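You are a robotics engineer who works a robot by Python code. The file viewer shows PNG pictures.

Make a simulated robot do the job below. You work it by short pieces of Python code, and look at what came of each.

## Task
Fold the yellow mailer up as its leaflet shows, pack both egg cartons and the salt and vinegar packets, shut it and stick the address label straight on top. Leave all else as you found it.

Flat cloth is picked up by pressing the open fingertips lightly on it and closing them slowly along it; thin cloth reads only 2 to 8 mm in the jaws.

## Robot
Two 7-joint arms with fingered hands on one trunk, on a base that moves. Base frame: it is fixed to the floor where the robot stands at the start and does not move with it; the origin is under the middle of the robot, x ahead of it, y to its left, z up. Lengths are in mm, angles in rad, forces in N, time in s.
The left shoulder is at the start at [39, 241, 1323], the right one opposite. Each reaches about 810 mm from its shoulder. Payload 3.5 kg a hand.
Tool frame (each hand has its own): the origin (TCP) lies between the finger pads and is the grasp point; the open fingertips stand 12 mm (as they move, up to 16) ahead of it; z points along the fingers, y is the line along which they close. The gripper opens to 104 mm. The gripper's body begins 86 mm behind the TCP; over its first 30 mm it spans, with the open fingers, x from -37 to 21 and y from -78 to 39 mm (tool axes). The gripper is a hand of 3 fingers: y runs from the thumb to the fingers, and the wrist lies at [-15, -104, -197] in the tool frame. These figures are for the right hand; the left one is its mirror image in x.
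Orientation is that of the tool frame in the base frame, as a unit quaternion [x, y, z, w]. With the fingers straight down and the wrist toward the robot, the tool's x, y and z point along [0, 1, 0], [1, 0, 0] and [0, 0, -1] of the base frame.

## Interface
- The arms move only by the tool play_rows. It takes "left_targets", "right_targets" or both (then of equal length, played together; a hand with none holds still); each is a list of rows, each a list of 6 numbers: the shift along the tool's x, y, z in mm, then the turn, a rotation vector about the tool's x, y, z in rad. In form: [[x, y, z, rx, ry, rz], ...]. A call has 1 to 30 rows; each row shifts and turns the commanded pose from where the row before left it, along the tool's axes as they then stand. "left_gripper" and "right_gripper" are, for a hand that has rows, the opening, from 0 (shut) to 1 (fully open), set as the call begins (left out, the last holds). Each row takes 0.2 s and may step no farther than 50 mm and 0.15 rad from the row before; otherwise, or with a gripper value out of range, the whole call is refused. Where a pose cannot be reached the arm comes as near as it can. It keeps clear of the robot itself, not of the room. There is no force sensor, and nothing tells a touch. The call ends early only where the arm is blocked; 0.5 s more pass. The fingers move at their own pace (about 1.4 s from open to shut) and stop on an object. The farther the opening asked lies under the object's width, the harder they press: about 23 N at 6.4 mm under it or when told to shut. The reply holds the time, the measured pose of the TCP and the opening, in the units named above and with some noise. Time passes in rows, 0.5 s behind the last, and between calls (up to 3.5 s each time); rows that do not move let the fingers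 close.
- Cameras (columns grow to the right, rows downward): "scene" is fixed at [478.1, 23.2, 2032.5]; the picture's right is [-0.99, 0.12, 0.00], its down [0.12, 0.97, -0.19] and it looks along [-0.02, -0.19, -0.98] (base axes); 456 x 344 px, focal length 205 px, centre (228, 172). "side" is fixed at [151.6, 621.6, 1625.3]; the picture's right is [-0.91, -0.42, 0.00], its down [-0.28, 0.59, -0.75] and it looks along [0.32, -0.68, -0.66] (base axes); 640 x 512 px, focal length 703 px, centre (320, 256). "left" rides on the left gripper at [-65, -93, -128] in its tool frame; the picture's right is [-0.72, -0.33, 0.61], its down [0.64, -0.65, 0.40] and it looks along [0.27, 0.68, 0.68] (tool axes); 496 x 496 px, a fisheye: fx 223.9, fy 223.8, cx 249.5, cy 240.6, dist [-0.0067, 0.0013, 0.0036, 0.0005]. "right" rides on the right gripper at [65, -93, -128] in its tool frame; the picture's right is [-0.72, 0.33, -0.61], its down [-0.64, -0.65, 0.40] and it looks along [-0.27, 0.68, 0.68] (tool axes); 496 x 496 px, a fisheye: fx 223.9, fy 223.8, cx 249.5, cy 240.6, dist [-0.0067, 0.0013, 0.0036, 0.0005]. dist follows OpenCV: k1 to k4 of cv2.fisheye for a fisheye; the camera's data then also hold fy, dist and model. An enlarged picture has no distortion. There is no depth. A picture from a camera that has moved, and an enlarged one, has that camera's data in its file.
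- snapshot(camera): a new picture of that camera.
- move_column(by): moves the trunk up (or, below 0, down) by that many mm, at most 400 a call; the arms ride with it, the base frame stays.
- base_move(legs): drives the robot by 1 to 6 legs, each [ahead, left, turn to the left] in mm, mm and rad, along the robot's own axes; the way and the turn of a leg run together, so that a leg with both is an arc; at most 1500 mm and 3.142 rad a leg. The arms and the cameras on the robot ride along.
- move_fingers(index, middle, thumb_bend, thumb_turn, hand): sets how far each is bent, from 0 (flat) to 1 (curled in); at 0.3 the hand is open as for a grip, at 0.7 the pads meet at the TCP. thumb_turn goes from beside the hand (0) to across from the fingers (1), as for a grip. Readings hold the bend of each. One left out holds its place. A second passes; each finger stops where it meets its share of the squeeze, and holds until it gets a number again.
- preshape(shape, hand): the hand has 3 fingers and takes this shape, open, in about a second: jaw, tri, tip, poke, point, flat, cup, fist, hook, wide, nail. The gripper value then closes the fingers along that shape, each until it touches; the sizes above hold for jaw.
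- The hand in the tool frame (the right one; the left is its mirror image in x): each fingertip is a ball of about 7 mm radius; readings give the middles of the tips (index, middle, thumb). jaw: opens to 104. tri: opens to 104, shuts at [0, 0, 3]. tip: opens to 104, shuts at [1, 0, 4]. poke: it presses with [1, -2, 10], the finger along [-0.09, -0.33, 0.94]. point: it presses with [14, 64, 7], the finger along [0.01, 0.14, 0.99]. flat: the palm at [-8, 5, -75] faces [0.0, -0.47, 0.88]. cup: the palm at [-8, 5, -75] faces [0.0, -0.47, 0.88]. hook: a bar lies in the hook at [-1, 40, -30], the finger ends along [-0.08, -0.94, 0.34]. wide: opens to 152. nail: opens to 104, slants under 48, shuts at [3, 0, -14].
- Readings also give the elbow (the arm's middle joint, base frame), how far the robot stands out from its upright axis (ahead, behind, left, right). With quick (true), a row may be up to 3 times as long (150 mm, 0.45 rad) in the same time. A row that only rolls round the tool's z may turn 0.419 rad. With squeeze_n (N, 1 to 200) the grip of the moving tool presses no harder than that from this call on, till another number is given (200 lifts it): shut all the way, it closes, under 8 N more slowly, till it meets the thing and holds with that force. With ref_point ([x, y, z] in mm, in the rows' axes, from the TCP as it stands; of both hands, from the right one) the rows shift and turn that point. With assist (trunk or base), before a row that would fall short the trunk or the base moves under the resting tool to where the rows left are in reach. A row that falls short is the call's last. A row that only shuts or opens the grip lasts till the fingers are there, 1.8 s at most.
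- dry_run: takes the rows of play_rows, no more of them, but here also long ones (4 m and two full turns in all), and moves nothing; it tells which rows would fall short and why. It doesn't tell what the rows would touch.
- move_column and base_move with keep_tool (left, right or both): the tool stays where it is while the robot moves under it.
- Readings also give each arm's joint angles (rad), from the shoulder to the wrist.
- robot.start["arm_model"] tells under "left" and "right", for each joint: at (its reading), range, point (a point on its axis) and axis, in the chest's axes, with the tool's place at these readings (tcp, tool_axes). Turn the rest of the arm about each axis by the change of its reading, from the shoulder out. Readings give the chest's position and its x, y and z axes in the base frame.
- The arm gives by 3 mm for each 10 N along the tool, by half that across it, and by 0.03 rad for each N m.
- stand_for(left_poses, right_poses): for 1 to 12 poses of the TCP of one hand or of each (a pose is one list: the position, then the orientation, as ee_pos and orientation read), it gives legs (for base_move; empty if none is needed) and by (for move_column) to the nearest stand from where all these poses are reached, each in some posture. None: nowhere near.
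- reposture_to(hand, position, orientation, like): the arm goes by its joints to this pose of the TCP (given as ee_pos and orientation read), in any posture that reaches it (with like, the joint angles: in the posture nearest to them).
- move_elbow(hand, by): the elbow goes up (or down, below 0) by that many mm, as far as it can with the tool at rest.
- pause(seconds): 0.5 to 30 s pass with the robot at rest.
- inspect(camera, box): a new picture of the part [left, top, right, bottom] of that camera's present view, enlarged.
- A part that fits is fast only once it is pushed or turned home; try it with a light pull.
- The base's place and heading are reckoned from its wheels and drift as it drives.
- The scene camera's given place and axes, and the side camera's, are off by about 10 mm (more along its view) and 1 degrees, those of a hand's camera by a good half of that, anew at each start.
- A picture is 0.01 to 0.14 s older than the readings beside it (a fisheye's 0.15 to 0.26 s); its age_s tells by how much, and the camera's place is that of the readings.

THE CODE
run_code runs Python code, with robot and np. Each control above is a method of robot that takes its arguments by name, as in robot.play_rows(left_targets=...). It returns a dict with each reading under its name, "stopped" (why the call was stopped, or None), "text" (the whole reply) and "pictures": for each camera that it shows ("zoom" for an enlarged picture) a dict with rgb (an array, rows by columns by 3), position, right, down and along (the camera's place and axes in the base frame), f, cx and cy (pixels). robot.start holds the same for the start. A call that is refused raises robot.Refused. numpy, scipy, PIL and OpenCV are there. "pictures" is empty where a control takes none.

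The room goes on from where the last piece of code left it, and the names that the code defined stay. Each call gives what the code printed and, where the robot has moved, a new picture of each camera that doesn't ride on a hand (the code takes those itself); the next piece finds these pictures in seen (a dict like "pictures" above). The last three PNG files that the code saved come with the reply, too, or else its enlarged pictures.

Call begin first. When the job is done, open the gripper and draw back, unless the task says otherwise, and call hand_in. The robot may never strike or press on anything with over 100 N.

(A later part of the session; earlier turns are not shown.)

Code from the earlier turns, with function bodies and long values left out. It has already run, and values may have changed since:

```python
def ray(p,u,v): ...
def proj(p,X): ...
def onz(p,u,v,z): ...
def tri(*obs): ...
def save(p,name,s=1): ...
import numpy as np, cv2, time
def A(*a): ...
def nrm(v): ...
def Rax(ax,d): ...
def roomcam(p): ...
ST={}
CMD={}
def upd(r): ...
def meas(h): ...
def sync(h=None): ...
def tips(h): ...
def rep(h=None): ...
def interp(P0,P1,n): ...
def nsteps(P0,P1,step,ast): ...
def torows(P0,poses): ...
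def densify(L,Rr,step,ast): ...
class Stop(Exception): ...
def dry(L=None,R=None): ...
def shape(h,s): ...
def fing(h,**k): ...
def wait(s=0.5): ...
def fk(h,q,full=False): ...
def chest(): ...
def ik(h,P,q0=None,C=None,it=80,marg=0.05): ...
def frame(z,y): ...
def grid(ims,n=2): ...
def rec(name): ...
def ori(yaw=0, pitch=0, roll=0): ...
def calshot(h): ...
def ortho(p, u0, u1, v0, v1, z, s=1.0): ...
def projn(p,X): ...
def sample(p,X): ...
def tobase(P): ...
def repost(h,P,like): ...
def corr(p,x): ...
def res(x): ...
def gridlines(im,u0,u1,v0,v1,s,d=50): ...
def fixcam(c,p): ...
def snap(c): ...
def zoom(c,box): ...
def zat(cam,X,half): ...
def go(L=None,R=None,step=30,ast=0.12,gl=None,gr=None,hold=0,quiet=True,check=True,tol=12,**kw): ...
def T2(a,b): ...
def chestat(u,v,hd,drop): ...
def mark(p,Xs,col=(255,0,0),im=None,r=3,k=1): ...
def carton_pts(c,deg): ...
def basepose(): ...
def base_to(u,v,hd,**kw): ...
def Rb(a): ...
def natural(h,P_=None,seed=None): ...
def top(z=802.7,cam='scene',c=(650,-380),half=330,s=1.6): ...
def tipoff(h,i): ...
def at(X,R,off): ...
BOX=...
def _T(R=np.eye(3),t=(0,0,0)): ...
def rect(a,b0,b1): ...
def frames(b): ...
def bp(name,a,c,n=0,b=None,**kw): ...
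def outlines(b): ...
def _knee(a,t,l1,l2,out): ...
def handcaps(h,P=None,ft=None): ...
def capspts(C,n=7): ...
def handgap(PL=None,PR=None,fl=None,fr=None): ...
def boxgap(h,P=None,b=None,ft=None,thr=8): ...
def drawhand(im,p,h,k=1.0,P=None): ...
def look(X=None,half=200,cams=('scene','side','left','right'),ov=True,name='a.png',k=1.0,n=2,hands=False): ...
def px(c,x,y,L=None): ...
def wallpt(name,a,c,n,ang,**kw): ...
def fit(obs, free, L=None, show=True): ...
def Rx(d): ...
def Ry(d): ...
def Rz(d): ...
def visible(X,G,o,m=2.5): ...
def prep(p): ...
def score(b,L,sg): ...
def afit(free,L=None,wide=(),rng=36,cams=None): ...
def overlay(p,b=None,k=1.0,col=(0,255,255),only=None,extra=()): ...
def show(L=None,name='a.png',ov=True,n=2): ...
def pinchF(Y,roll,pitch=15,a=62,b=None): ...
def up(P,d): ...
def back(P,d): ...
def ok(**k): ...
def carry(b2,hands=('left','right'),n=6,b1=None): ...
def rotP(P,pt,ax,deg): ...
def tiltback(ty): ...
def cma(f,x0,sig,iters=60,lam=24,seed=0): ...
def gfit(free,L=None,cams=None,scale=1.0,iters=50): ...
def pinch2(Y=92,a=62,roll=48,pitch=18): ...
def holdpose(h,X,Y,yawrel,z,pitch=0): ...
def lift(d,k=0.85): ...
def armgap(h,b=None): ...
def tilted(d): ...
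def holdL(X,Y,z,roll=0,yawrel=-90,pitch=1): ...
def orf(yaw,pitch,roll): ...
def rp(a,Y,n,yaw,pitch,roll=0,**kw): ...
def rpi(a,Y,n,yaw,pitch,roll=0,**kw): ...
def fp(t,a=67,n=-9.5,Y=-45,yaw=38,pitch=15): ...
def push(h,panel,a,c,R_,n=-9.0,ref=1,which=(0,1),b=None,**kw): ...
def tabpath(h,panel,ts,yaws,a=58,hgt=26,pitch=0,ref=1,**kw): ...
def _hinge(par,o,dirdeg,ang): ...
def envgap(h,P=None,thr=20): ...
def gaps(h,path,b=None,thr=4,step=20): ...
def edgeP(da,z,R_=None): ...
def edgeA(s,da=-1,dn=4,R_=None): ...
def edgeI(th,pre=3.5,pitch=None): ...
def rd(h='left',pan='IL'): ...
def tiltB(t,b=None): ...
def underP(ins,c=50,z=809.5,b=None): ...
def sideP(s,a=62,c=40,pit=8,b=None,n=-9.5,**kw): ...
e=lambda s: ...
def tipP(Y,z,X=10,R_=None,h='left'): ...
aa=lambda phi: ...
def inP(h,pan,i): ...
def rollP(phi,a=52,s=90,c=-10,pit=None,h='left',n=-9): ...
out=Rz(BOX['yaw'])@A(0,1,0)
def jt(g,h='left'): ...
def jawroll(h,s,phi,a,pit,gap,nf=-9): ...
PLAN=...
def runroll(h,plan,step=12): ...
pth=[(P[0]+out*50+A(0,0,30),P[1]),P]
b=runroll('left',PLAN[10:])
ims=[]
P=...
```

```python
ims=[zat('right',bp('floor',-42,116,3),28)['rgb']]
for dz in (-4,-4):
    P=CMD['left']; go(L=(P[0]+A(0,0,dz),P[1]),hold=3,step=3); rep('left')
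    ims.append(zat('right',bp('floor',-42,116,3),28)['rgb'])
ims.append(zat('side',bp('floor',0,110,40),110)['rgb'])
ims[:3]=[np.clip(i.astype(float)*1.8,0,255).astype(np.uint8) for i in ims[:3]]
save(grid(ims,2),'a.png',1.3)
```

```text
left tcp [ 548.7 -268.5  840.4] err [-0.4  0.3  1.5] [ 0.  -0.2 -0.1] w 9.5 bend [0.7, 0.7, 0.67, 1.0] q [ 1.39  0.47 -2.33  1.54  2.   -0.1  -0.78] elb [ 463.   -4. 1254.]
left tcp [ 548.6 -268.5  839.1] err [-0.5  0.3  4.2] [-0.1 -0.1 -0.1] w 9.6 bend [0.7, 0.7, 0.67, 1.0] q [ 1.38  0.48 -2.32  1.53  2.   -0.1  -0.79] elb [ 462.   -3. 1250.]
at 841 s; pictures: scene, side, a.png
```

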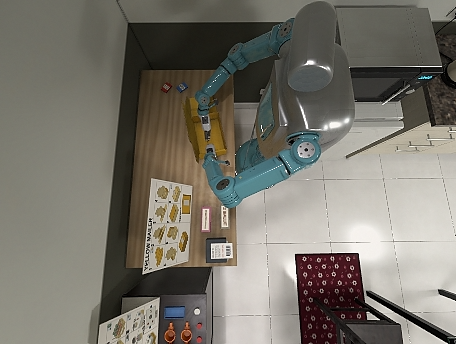

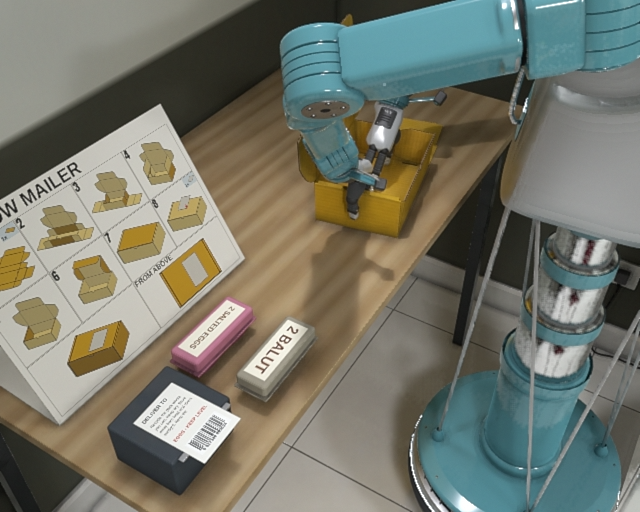

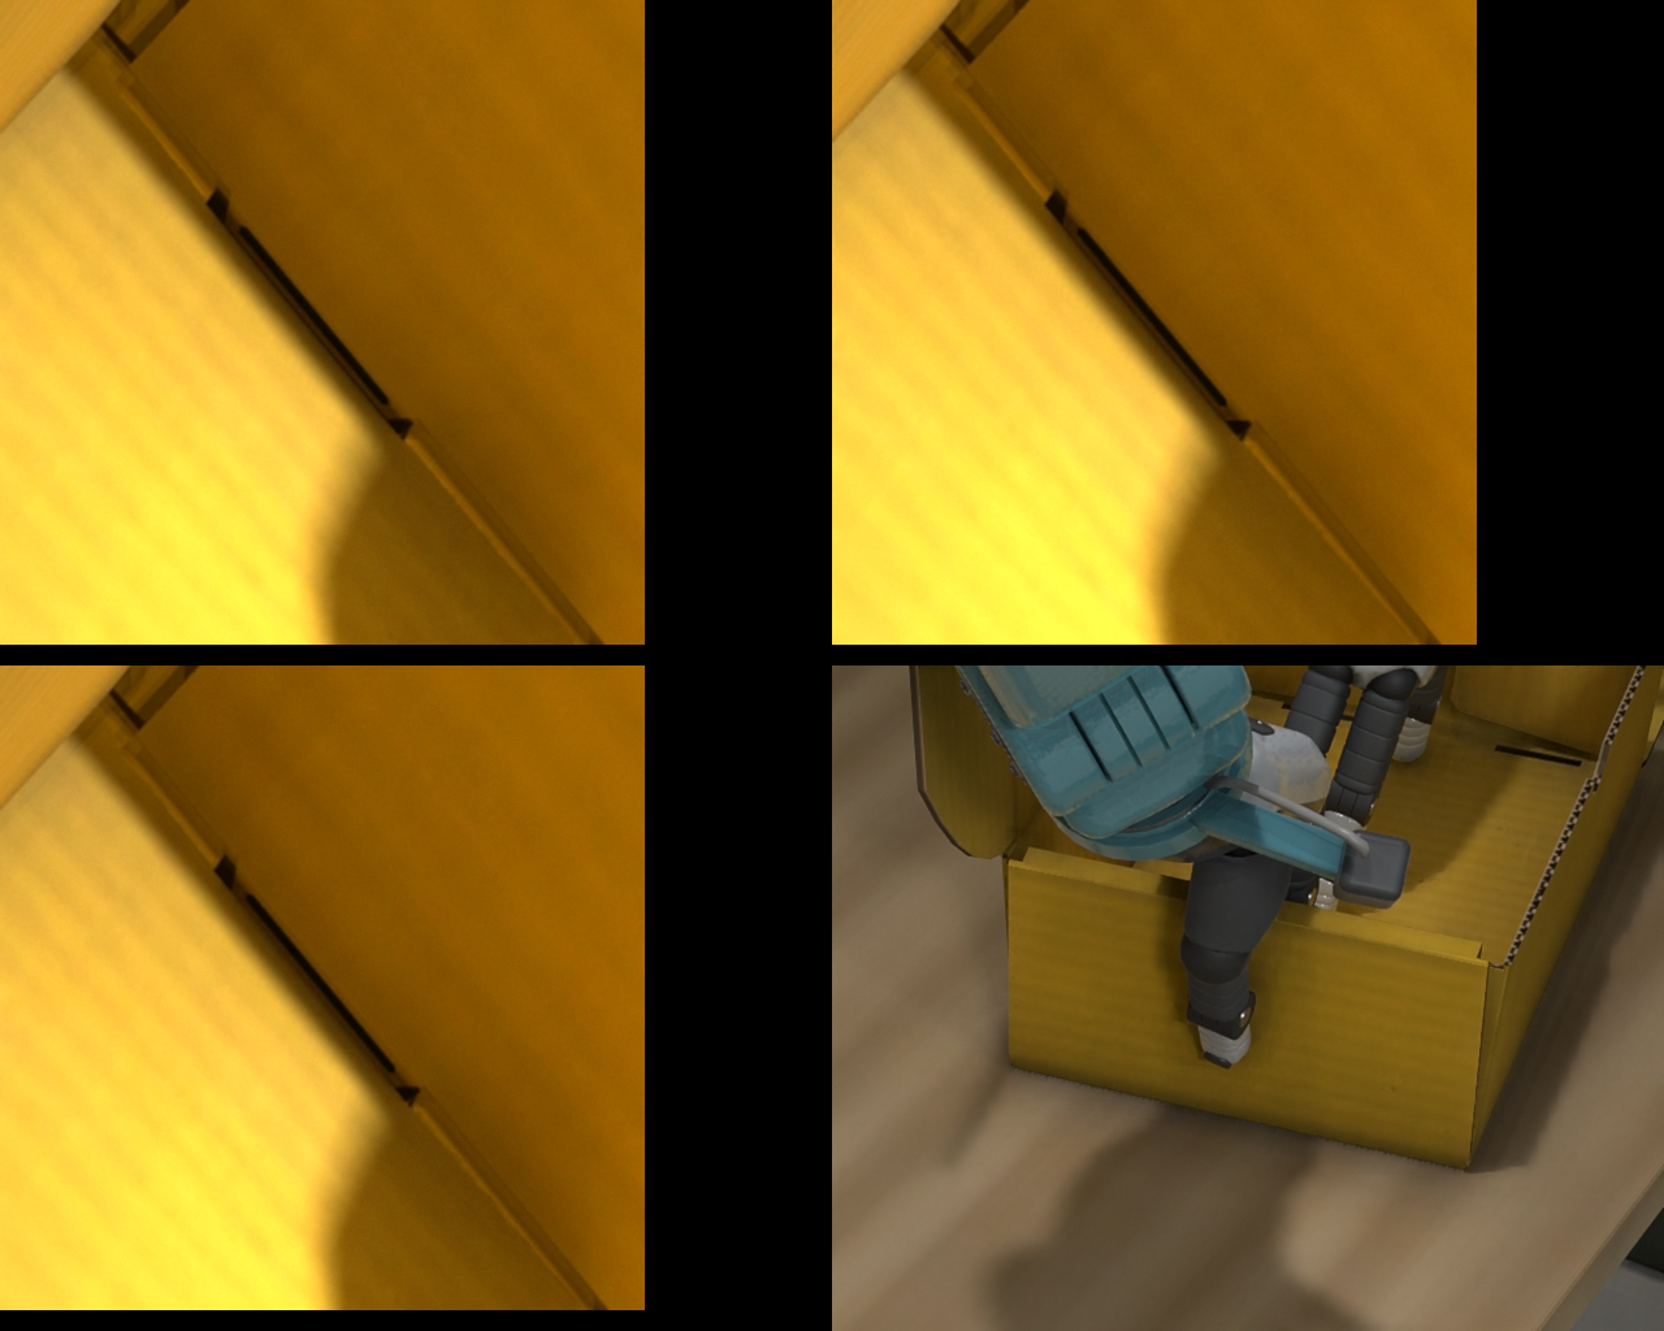

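```python
def br(i,k=1.8): return np.clip(i.astype(float)*k,0,255).astype(np.uint8)
P=CMD['left']; go(L=(P[0]+A(0,0,2),P[1]),hold=1)
go(L=CMD['left'],gl=0.25,hold=5); rep('left')
ims=[br(zat('right',bp('floor',-42,116,3),28)['rgb']),br(zat('right',bp('floor',0,116,40),100)['rgb'],1.4),zat('side',bp('floor',0,110,40),110)['rgb'],zat('side',bp('floor',-70,120,80),30)['rgb']]
save(grid(ims,2),'a.png',1.3)
```

```text
left tcp [ 549.  -267.6  836. ] err [-0.1  1.2 -0.9] [ 0.  -0.  -0.1] w 26.5 bend [0.61, 0.6, 0.6, 1.0] q [ 1.38  0.48 -2.32  1.52  2.   -0.1  -0.79] elb [ 461.   -0. 1250.]
at 844 s; pictures: scene, side, a.png
```

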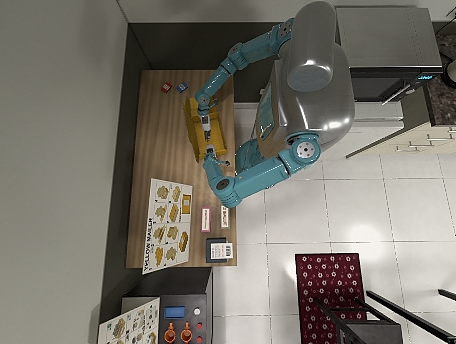

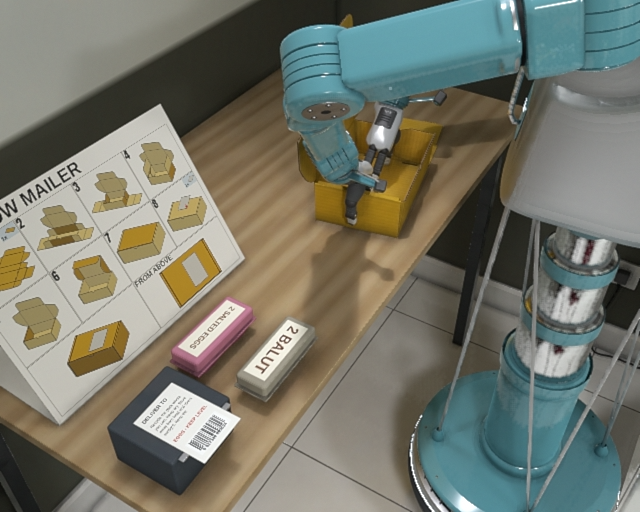

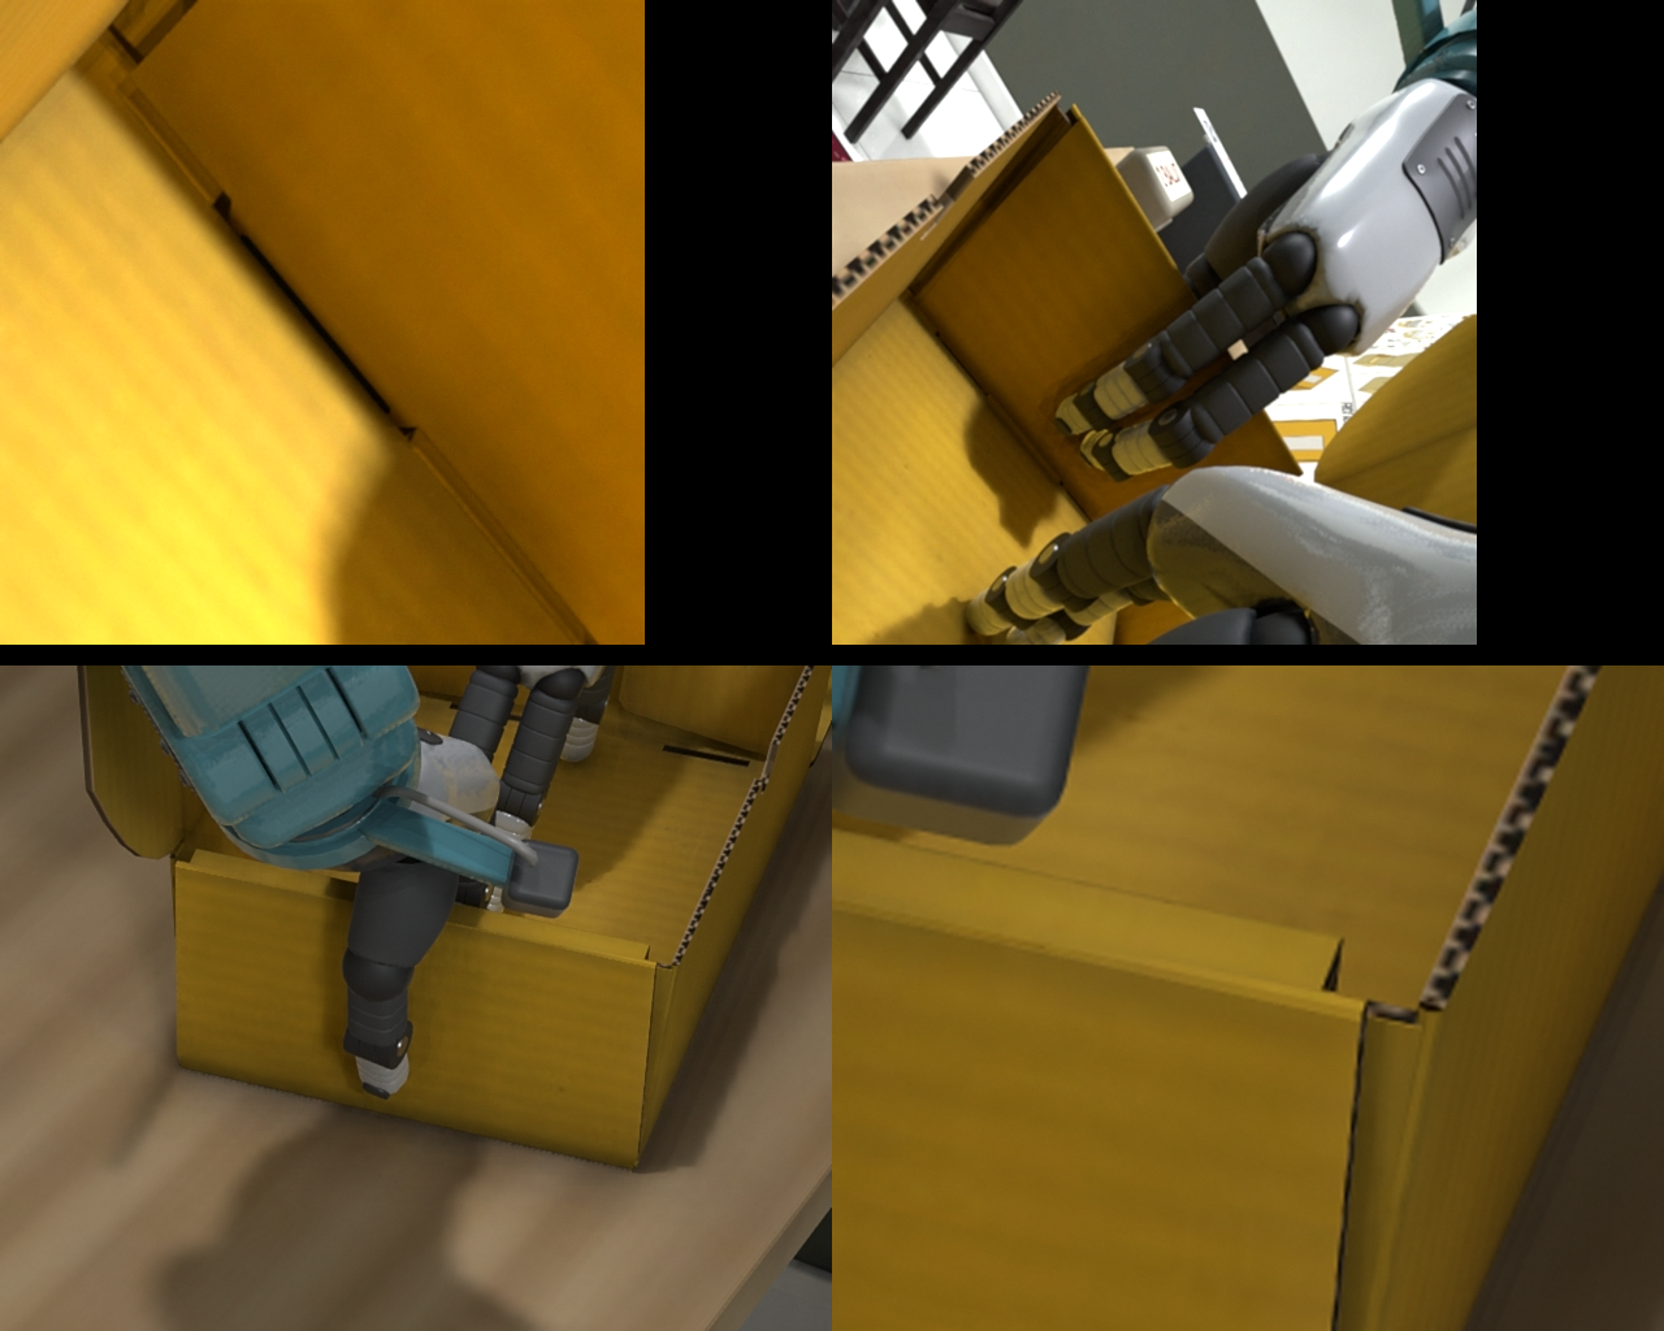

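```python
go(L=CMD['left'],gl=0.42,hold=4)
go(L=up(CMD['left'],85),step=15)
BOX.update(SL=90,PL=85,IL=95,F=87)
go(L=CMD['left'],gl=0.0,hold=6,squeeze_n=10)
print(ST['left_fingertips'])
look(bp('SL',50,0,0),130); gfit('u v yaw F B SL'); show()
```

```text
[[-5.3, 4.9, 4.5], [11.3, 1.3, 3.2], [0.2, -3.4, 2.4]]
{'u': 572.0, 'v': -386.9, 'yaw': 11.8, 'F': 86.9, 'B': 87.1, 'SL': 91.0} 300
at 851 s; pictures: scene, side, a.png
```

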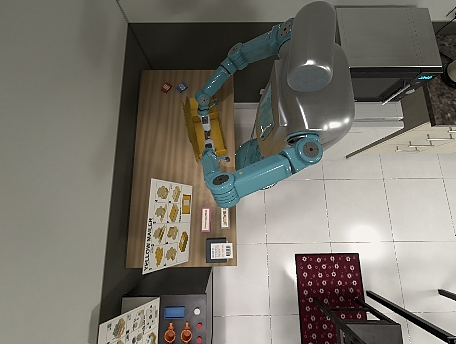

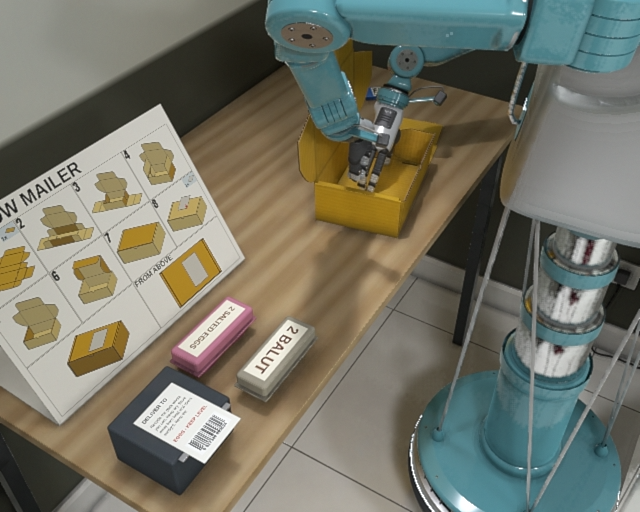

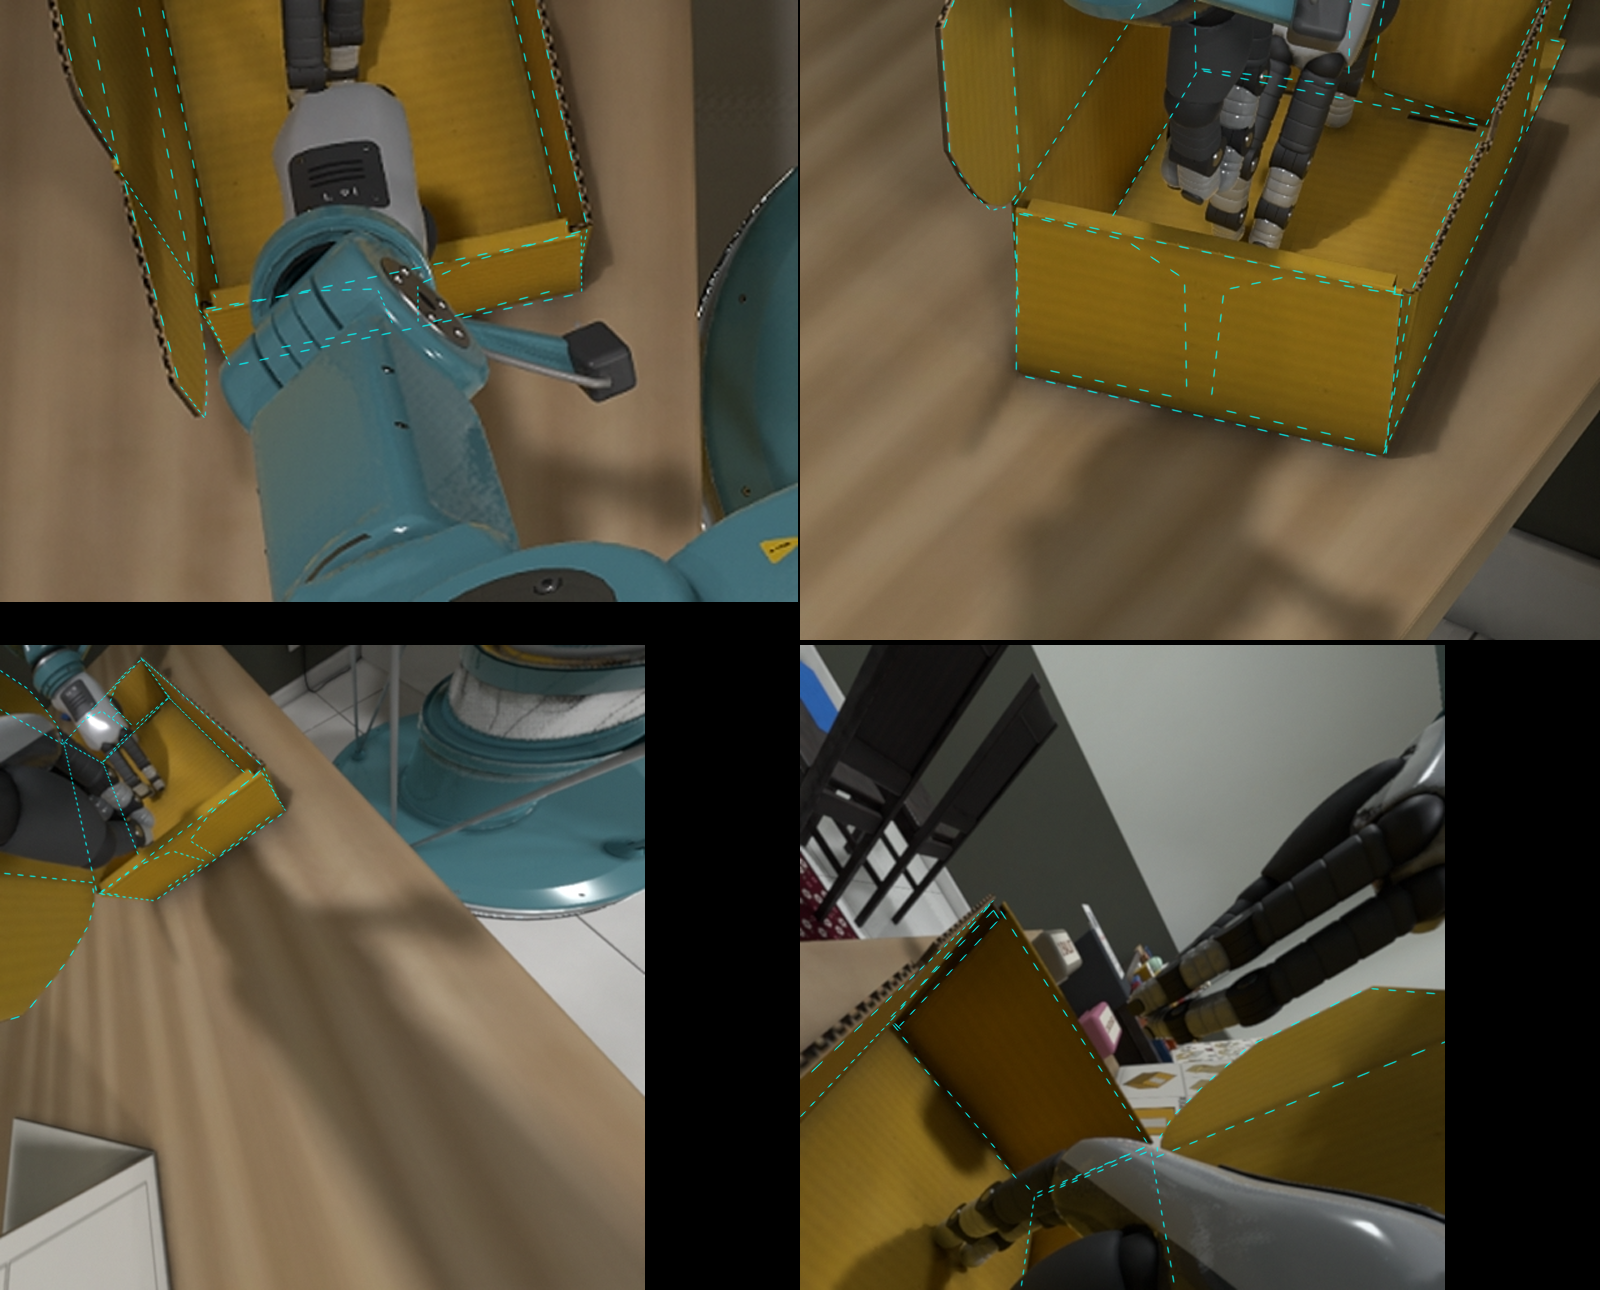

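```python
def spineP(z,X=0,h='left',pit=10):
    sg=1 if h=='left' else -1; p=bp('floor',X,118.5*sg); return at(A(p[0],p[1],z),ori(BOX['yaw']-90*sg,pit),A(0,1,4))
ims=[br(zat('right',bp('floor',-42,116,3),28)['rgb'])]
go(L=[spineP(915),spineP(900)],step=10)
for z in (897,894,891):
    go(L=spineP(z),step=3,hold=1); rep('left')
ims.append(br(zat('right',bp('floor',-42,116,3),28)['rgb']))
ims.append(zat('side',bp('floor',0,110,60),100)['rgb'])
go(L=spineP(930),step=10)
ims.append(br(zat('right',bp('floor',-42,116,3),28)['rgb']))
save(grid(ims,2),'a.png',1.3)
```

```text
left tcp [ 547.6 -267.9  901.3] err [0.1 1.3 0.5] [-0.3  0.2 -0.3] w 0.0 bend [0.7, 0.71, 0.7, 1.0] q [ 1.34  0.72 -2.09  1.71  2.09 -0.19 -1.03] elb [ 427.   58. 1254.]
left tcp [ 547.3 -268.2  897.7] err [-0.1  1.1 -0.1] [-0.2  0.1 -0.3] w 0.0 bend [0.7, 0.71, 0.7, 1.0] q [ 1.32  0.72 -2.08  1.7   2.09 -0.2  -1.04] elb [ 424.   57. 1251.]
left tcp [ 547.2 -269.9  897.5] err [-0.2 -0.6  2.7] [-0.2 -0.2 -0.3] w 0.0 bend [0.7, 0.71, 0.7, 1.0] q [ 1.32  0.72 -2.07  1.7   2.09 -0.2  -1.04] elb [ 425.   57. 1249.]
at 855 s; pictures: scene, side, a.png
```

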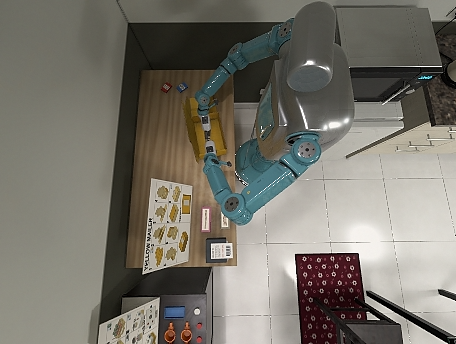

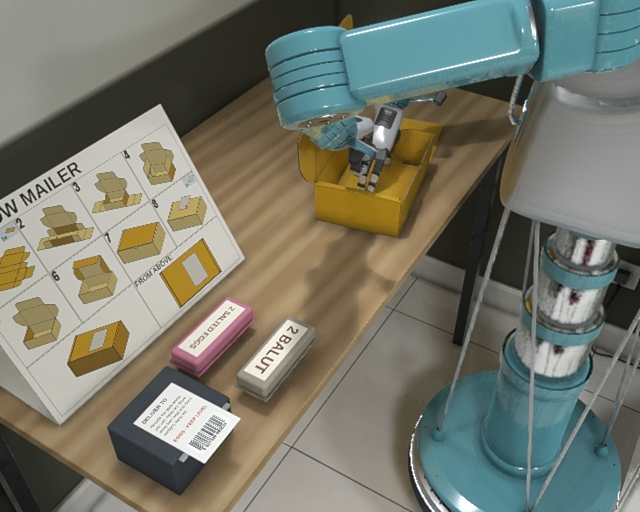

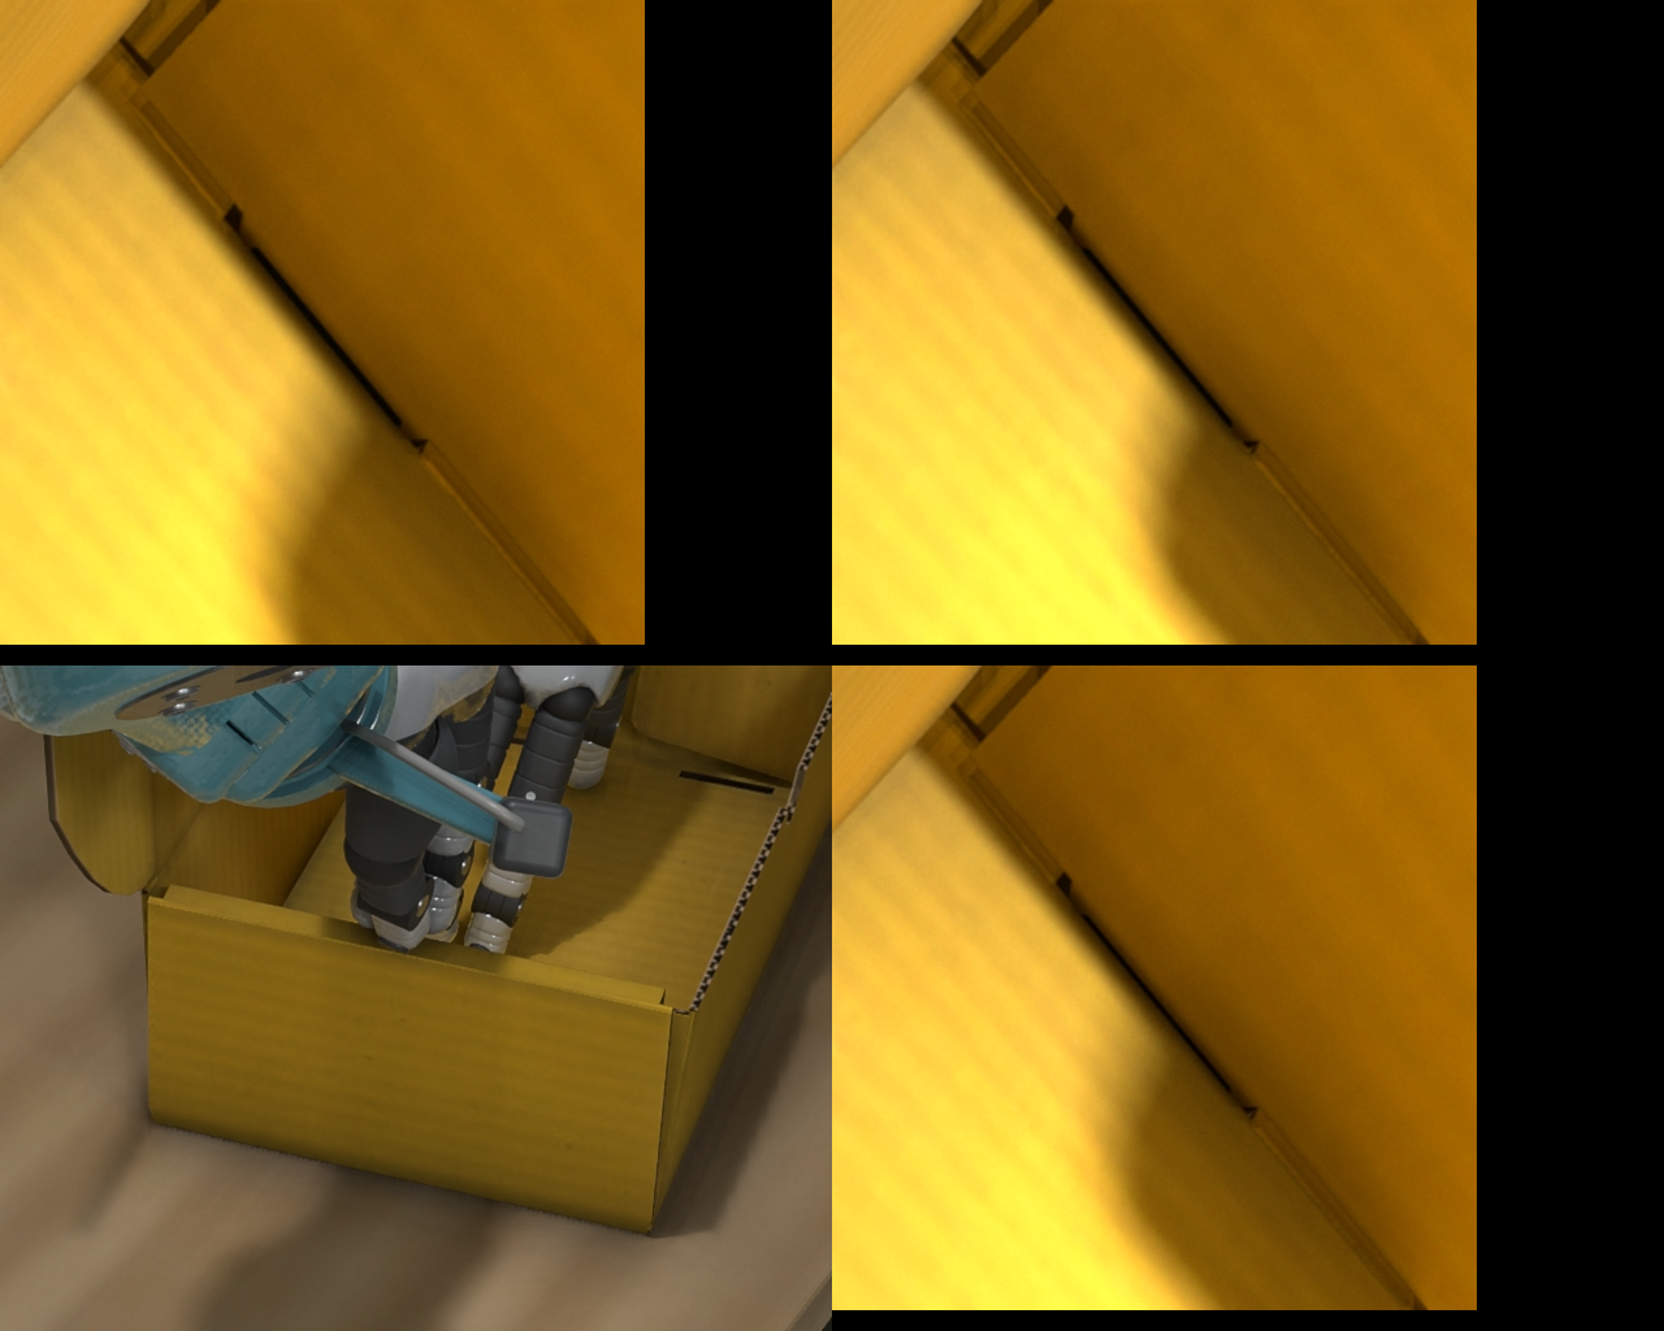

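```python
P=CMD['right']; go(R=up(P,25),step=12)
go(R=up(P,135),L=up((CMD['left'][0]+out*30,CMD['left'][1]),30),step=25,gr=0.4,gl=0.4,squeeze_n=200)
def pinch2b(YL,YR,a=66,roll=38,pitch=3):
    PL=pinchF(YL,-roll,pitch,a); PR=pinchF(YR,roll,pitch,a); Rb_=Rz(BOX['yaw'])
    return dict(L=[(PL[0]+Rb_@A(15,20,80),PL[1]),(PL[0]+Rb_@A(-4,5,32),PL[1])],R=[(PR[0]+Rb_@A(15,-20,80),PR[1]),(PR[0]+Rb_@A(-4,-5,32),PR[1])]),dict(L=PL,R=PR)
pre,fin=pinch2b(38,-75)
print(gaps('left',pre['L']+[fin['L']]),gaps('right',pre['R']+[fin['R']]),handgap(fin['L'],fin['R']),ok(L=pre['L']+[fin['L']],R=pre['R']+[fin['R']]))
rep()
```

```text
{} {} (83, 'index2', 'index2') ok
left tcp [ 539.6 -239.6  964.1] err [-1.8  0.3  0.3] [-0.1  0.1 -0.3] w 39.7 bend [0.54, 0.54, 0.55, 1.0] q [ 1.53  0.87 -2.15  1.9   2.04 -0.25 -0.92] elb [ 405.   91. 1302.]
right tcp [ 581.8 -429.1  940.4] err [-2.1  0.1 -1.1] [-0.1 -0.1 -0.2] w 40.3 bend [0.56, 0.54, 0.55, 1.0] q [ 0.91  0.59 -1.22  1.62  1.43 -0.99 -0.93] elb [ 410. -747. 1169.]
at 857 s; pictures: scene, side
```

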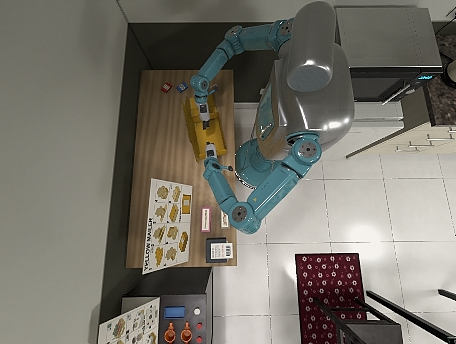

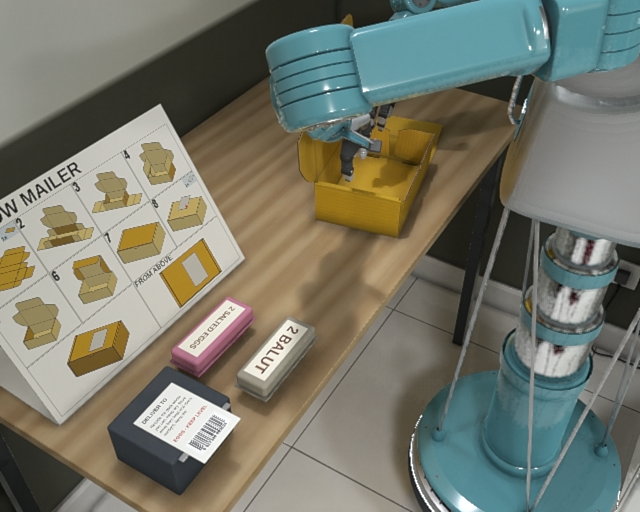

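```python
go(L=pre['L'][0],R=pre['R'][0],step=25); rep()
go(L=pre['L'][1],R=pre['R'][1],step=15); go(**fin,step=10)
go(L=CMD['left'],R=CMD['right'],gl=0,gr=0,squeeze_n=12,hold=8); rep()
B2=dict(BOX,u=578,v=-352,yaw=-8); B2['z']=BOX['z']+2
c=carry(B2); print(ok(**c))
go(**c,step=8,ast=0.03)
go(L=up(CMD['left'],-2),R=up(CMD['right'],-2))
BOX.update(u=578,v=-352,yaw=-8)
look(None,240); gfit('u v yaw',scale=6); gfit('u v yaw F B FR BR LID'); show(); rep()
```

```text
left tcp [ 492.7 -342.1  947.1] err [-1.3  1.8 -0.6] [-0.1 -0.1  0.2] w 39.7 bend [0.54, 0.54, 0.55, 1.0] q [ 0.99  0.6  -1.98  2.2   2.86  1.27 -0.64] elb [ 403.   25. 1169.]
right tcp [ 526.9 -494.7  950.2] err [ 1.7 -1.   2.5] [ 0.2 -0.2 -0.6] w 42.1 bend [0.54, 0.54, 0.53, 1.0] q [ 0.15  0.94 -0.72  2.07  0.78 -0.52  0.83] elb [ 245. -837. 1144.]
left tcp [ 483.1 -365.6  865.9] err [-0.3  1.  -1.8] [-0.2 -0.1  0. ] w 0.0 bend [0.7, 0.7, 0.7, 1.0] q [ 0.83  0.48 -2.    1.9   2.7   1.17 -0.53] elb [ 381.   -6. 1124.]
right tcp [ 507.3 -477.6  868.2] err [ 0.7 -0.4  0.5] [ 0.1 -0.2 -0.4] w 0.6 bend [0.7, 0.71, 0.68, 1.0] q [ 0.09  0.8  -0.82  1.85  0.7  -0.35  0.73] elb [ 233. -807. 1111.]
ok
{'u': 581.7, 'v': -351.0, 'yaw': -8.4} 499
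{'u': 580.3, 'v': -351.5, 'yaw': -8.3, 'F': 86.3, 'B': 85.2, 'FR': 81.9, 'BR': 86.7, 'LID': 2.5} 516
left tcp [ 501.1 -301.3  866.2] err [-0.4  1.6 -1.5] [0.2 0.1 0.2] w 0.0 bend [0.7, 0.7, 0.7, 1.0] q [ 1.03  0.72 -2.1   1.87  2.55  0.61 -0.5 ] elb [ 388.   61. 1188.]
right tcp [ 485.3 -414.8  867.8] err [-0.5  0.   0.1] [ 0.1  0.  -0.1] w 0.7 bend [0.7, 0.71, 0.68, 1.0] q [-0.32  0.28 -0.48  1.98  0.01 -0.6   0.94] elb [ 118. -675. 1048.]
at 870 s; pictures: scene, side, a.png
```

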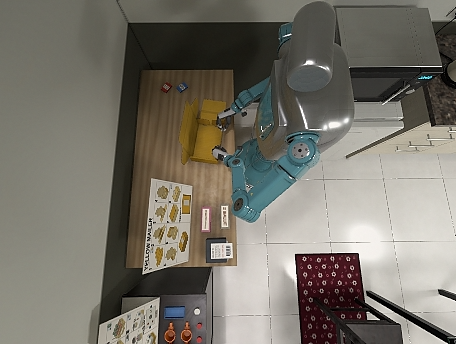

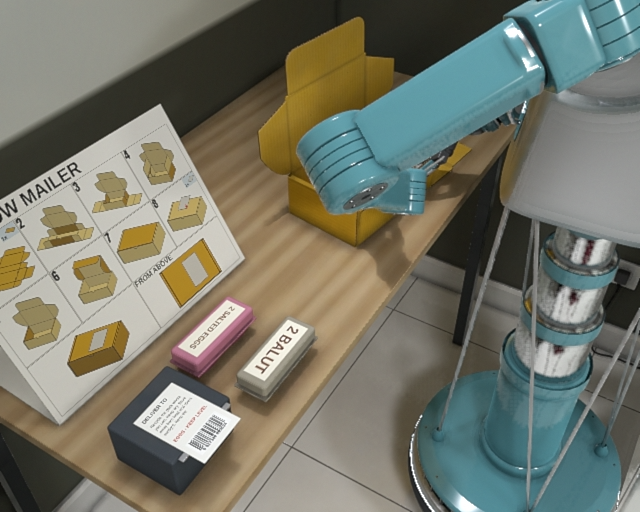

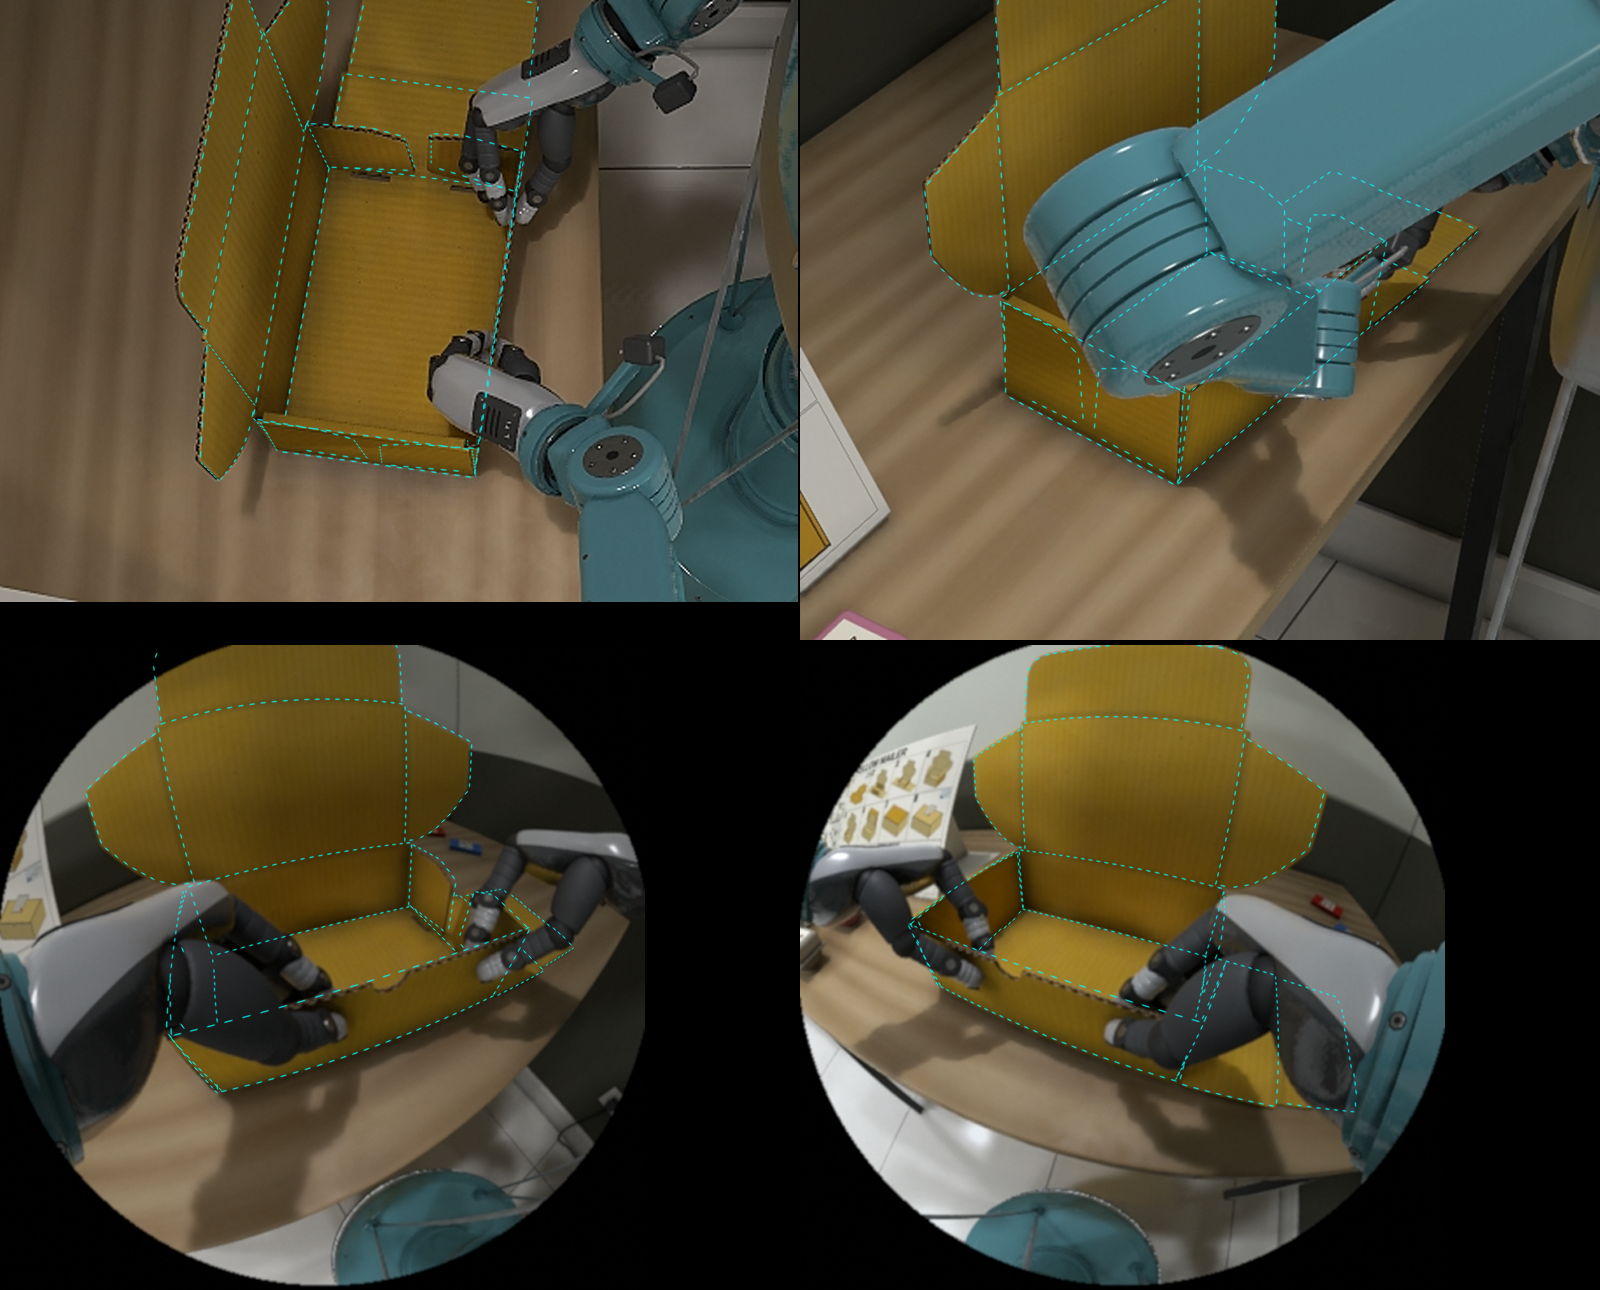

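```python
go(R=CMD['right'],gr=0.4,hold=5)
Rb_=Rz(BOX['yaw']); P=CMD['right']
go(R=[(P[0]+Rb_@A(-4,-5,32),P[1]),(P[0]+Rb_@A(15,-25,85),P[1])],step=15,squeeze_n=200)
Rf=ori(BOX['yaw']+90,8)
p=bp('floor',-20,-330); Pm=(A(p[0],p[1]-40,930),ori(BOX['yaw']+90,0))
print(ok(R=Pm),gaps('right',[Pm]))
go(R=Pm,step=25); shape('right','flat'); rep(); print(ST['right_fingertips'])
look(None,260); gfit('u v yaw',scale=6); gfit('u v yaw F B FR BR LID'); show()
```

```text
ok {}
left tcp [ 501.2 -301.3  866.5] err [-0.3  1.6 -1.2] [0.2 0.1 0.1] w 0.0 bend [0.7, 0.7, 0.7, 1.0] q [ 1.03  0.73 -2.1   1.87  2.55  0.61 -0.5 ] elb [ 388.   61. 1188.]
right tcp [ 514.6 -717.9  932.1] err [ 1.7 -2.7  2.1] [-0.2  0.1 -0.3] w 96.3 bend [0.04, 0.05, 0.33, 0.07] q [ 0.37  1.24 -0.73  1.67  1.88 -1.01 -1.38] elb [ 260. -885. 1233.]
[[10.9, 91.9, -20.2], [-10.9, 99.0, -12.2], [46.1, 54.3, -45.2]]
{'u': 580.5, 'v': -350.1, 'yaw': -8.2} 535
{'u': 580.7, 'v': -350.2, 'yaw': -8.2, 'F': 86.0, 'B': 85.5, 'FR': 85.6, 'BR': 86.5, 'LID': 2.1} 536
at 879 s; pictures: scene, side, a.png
```

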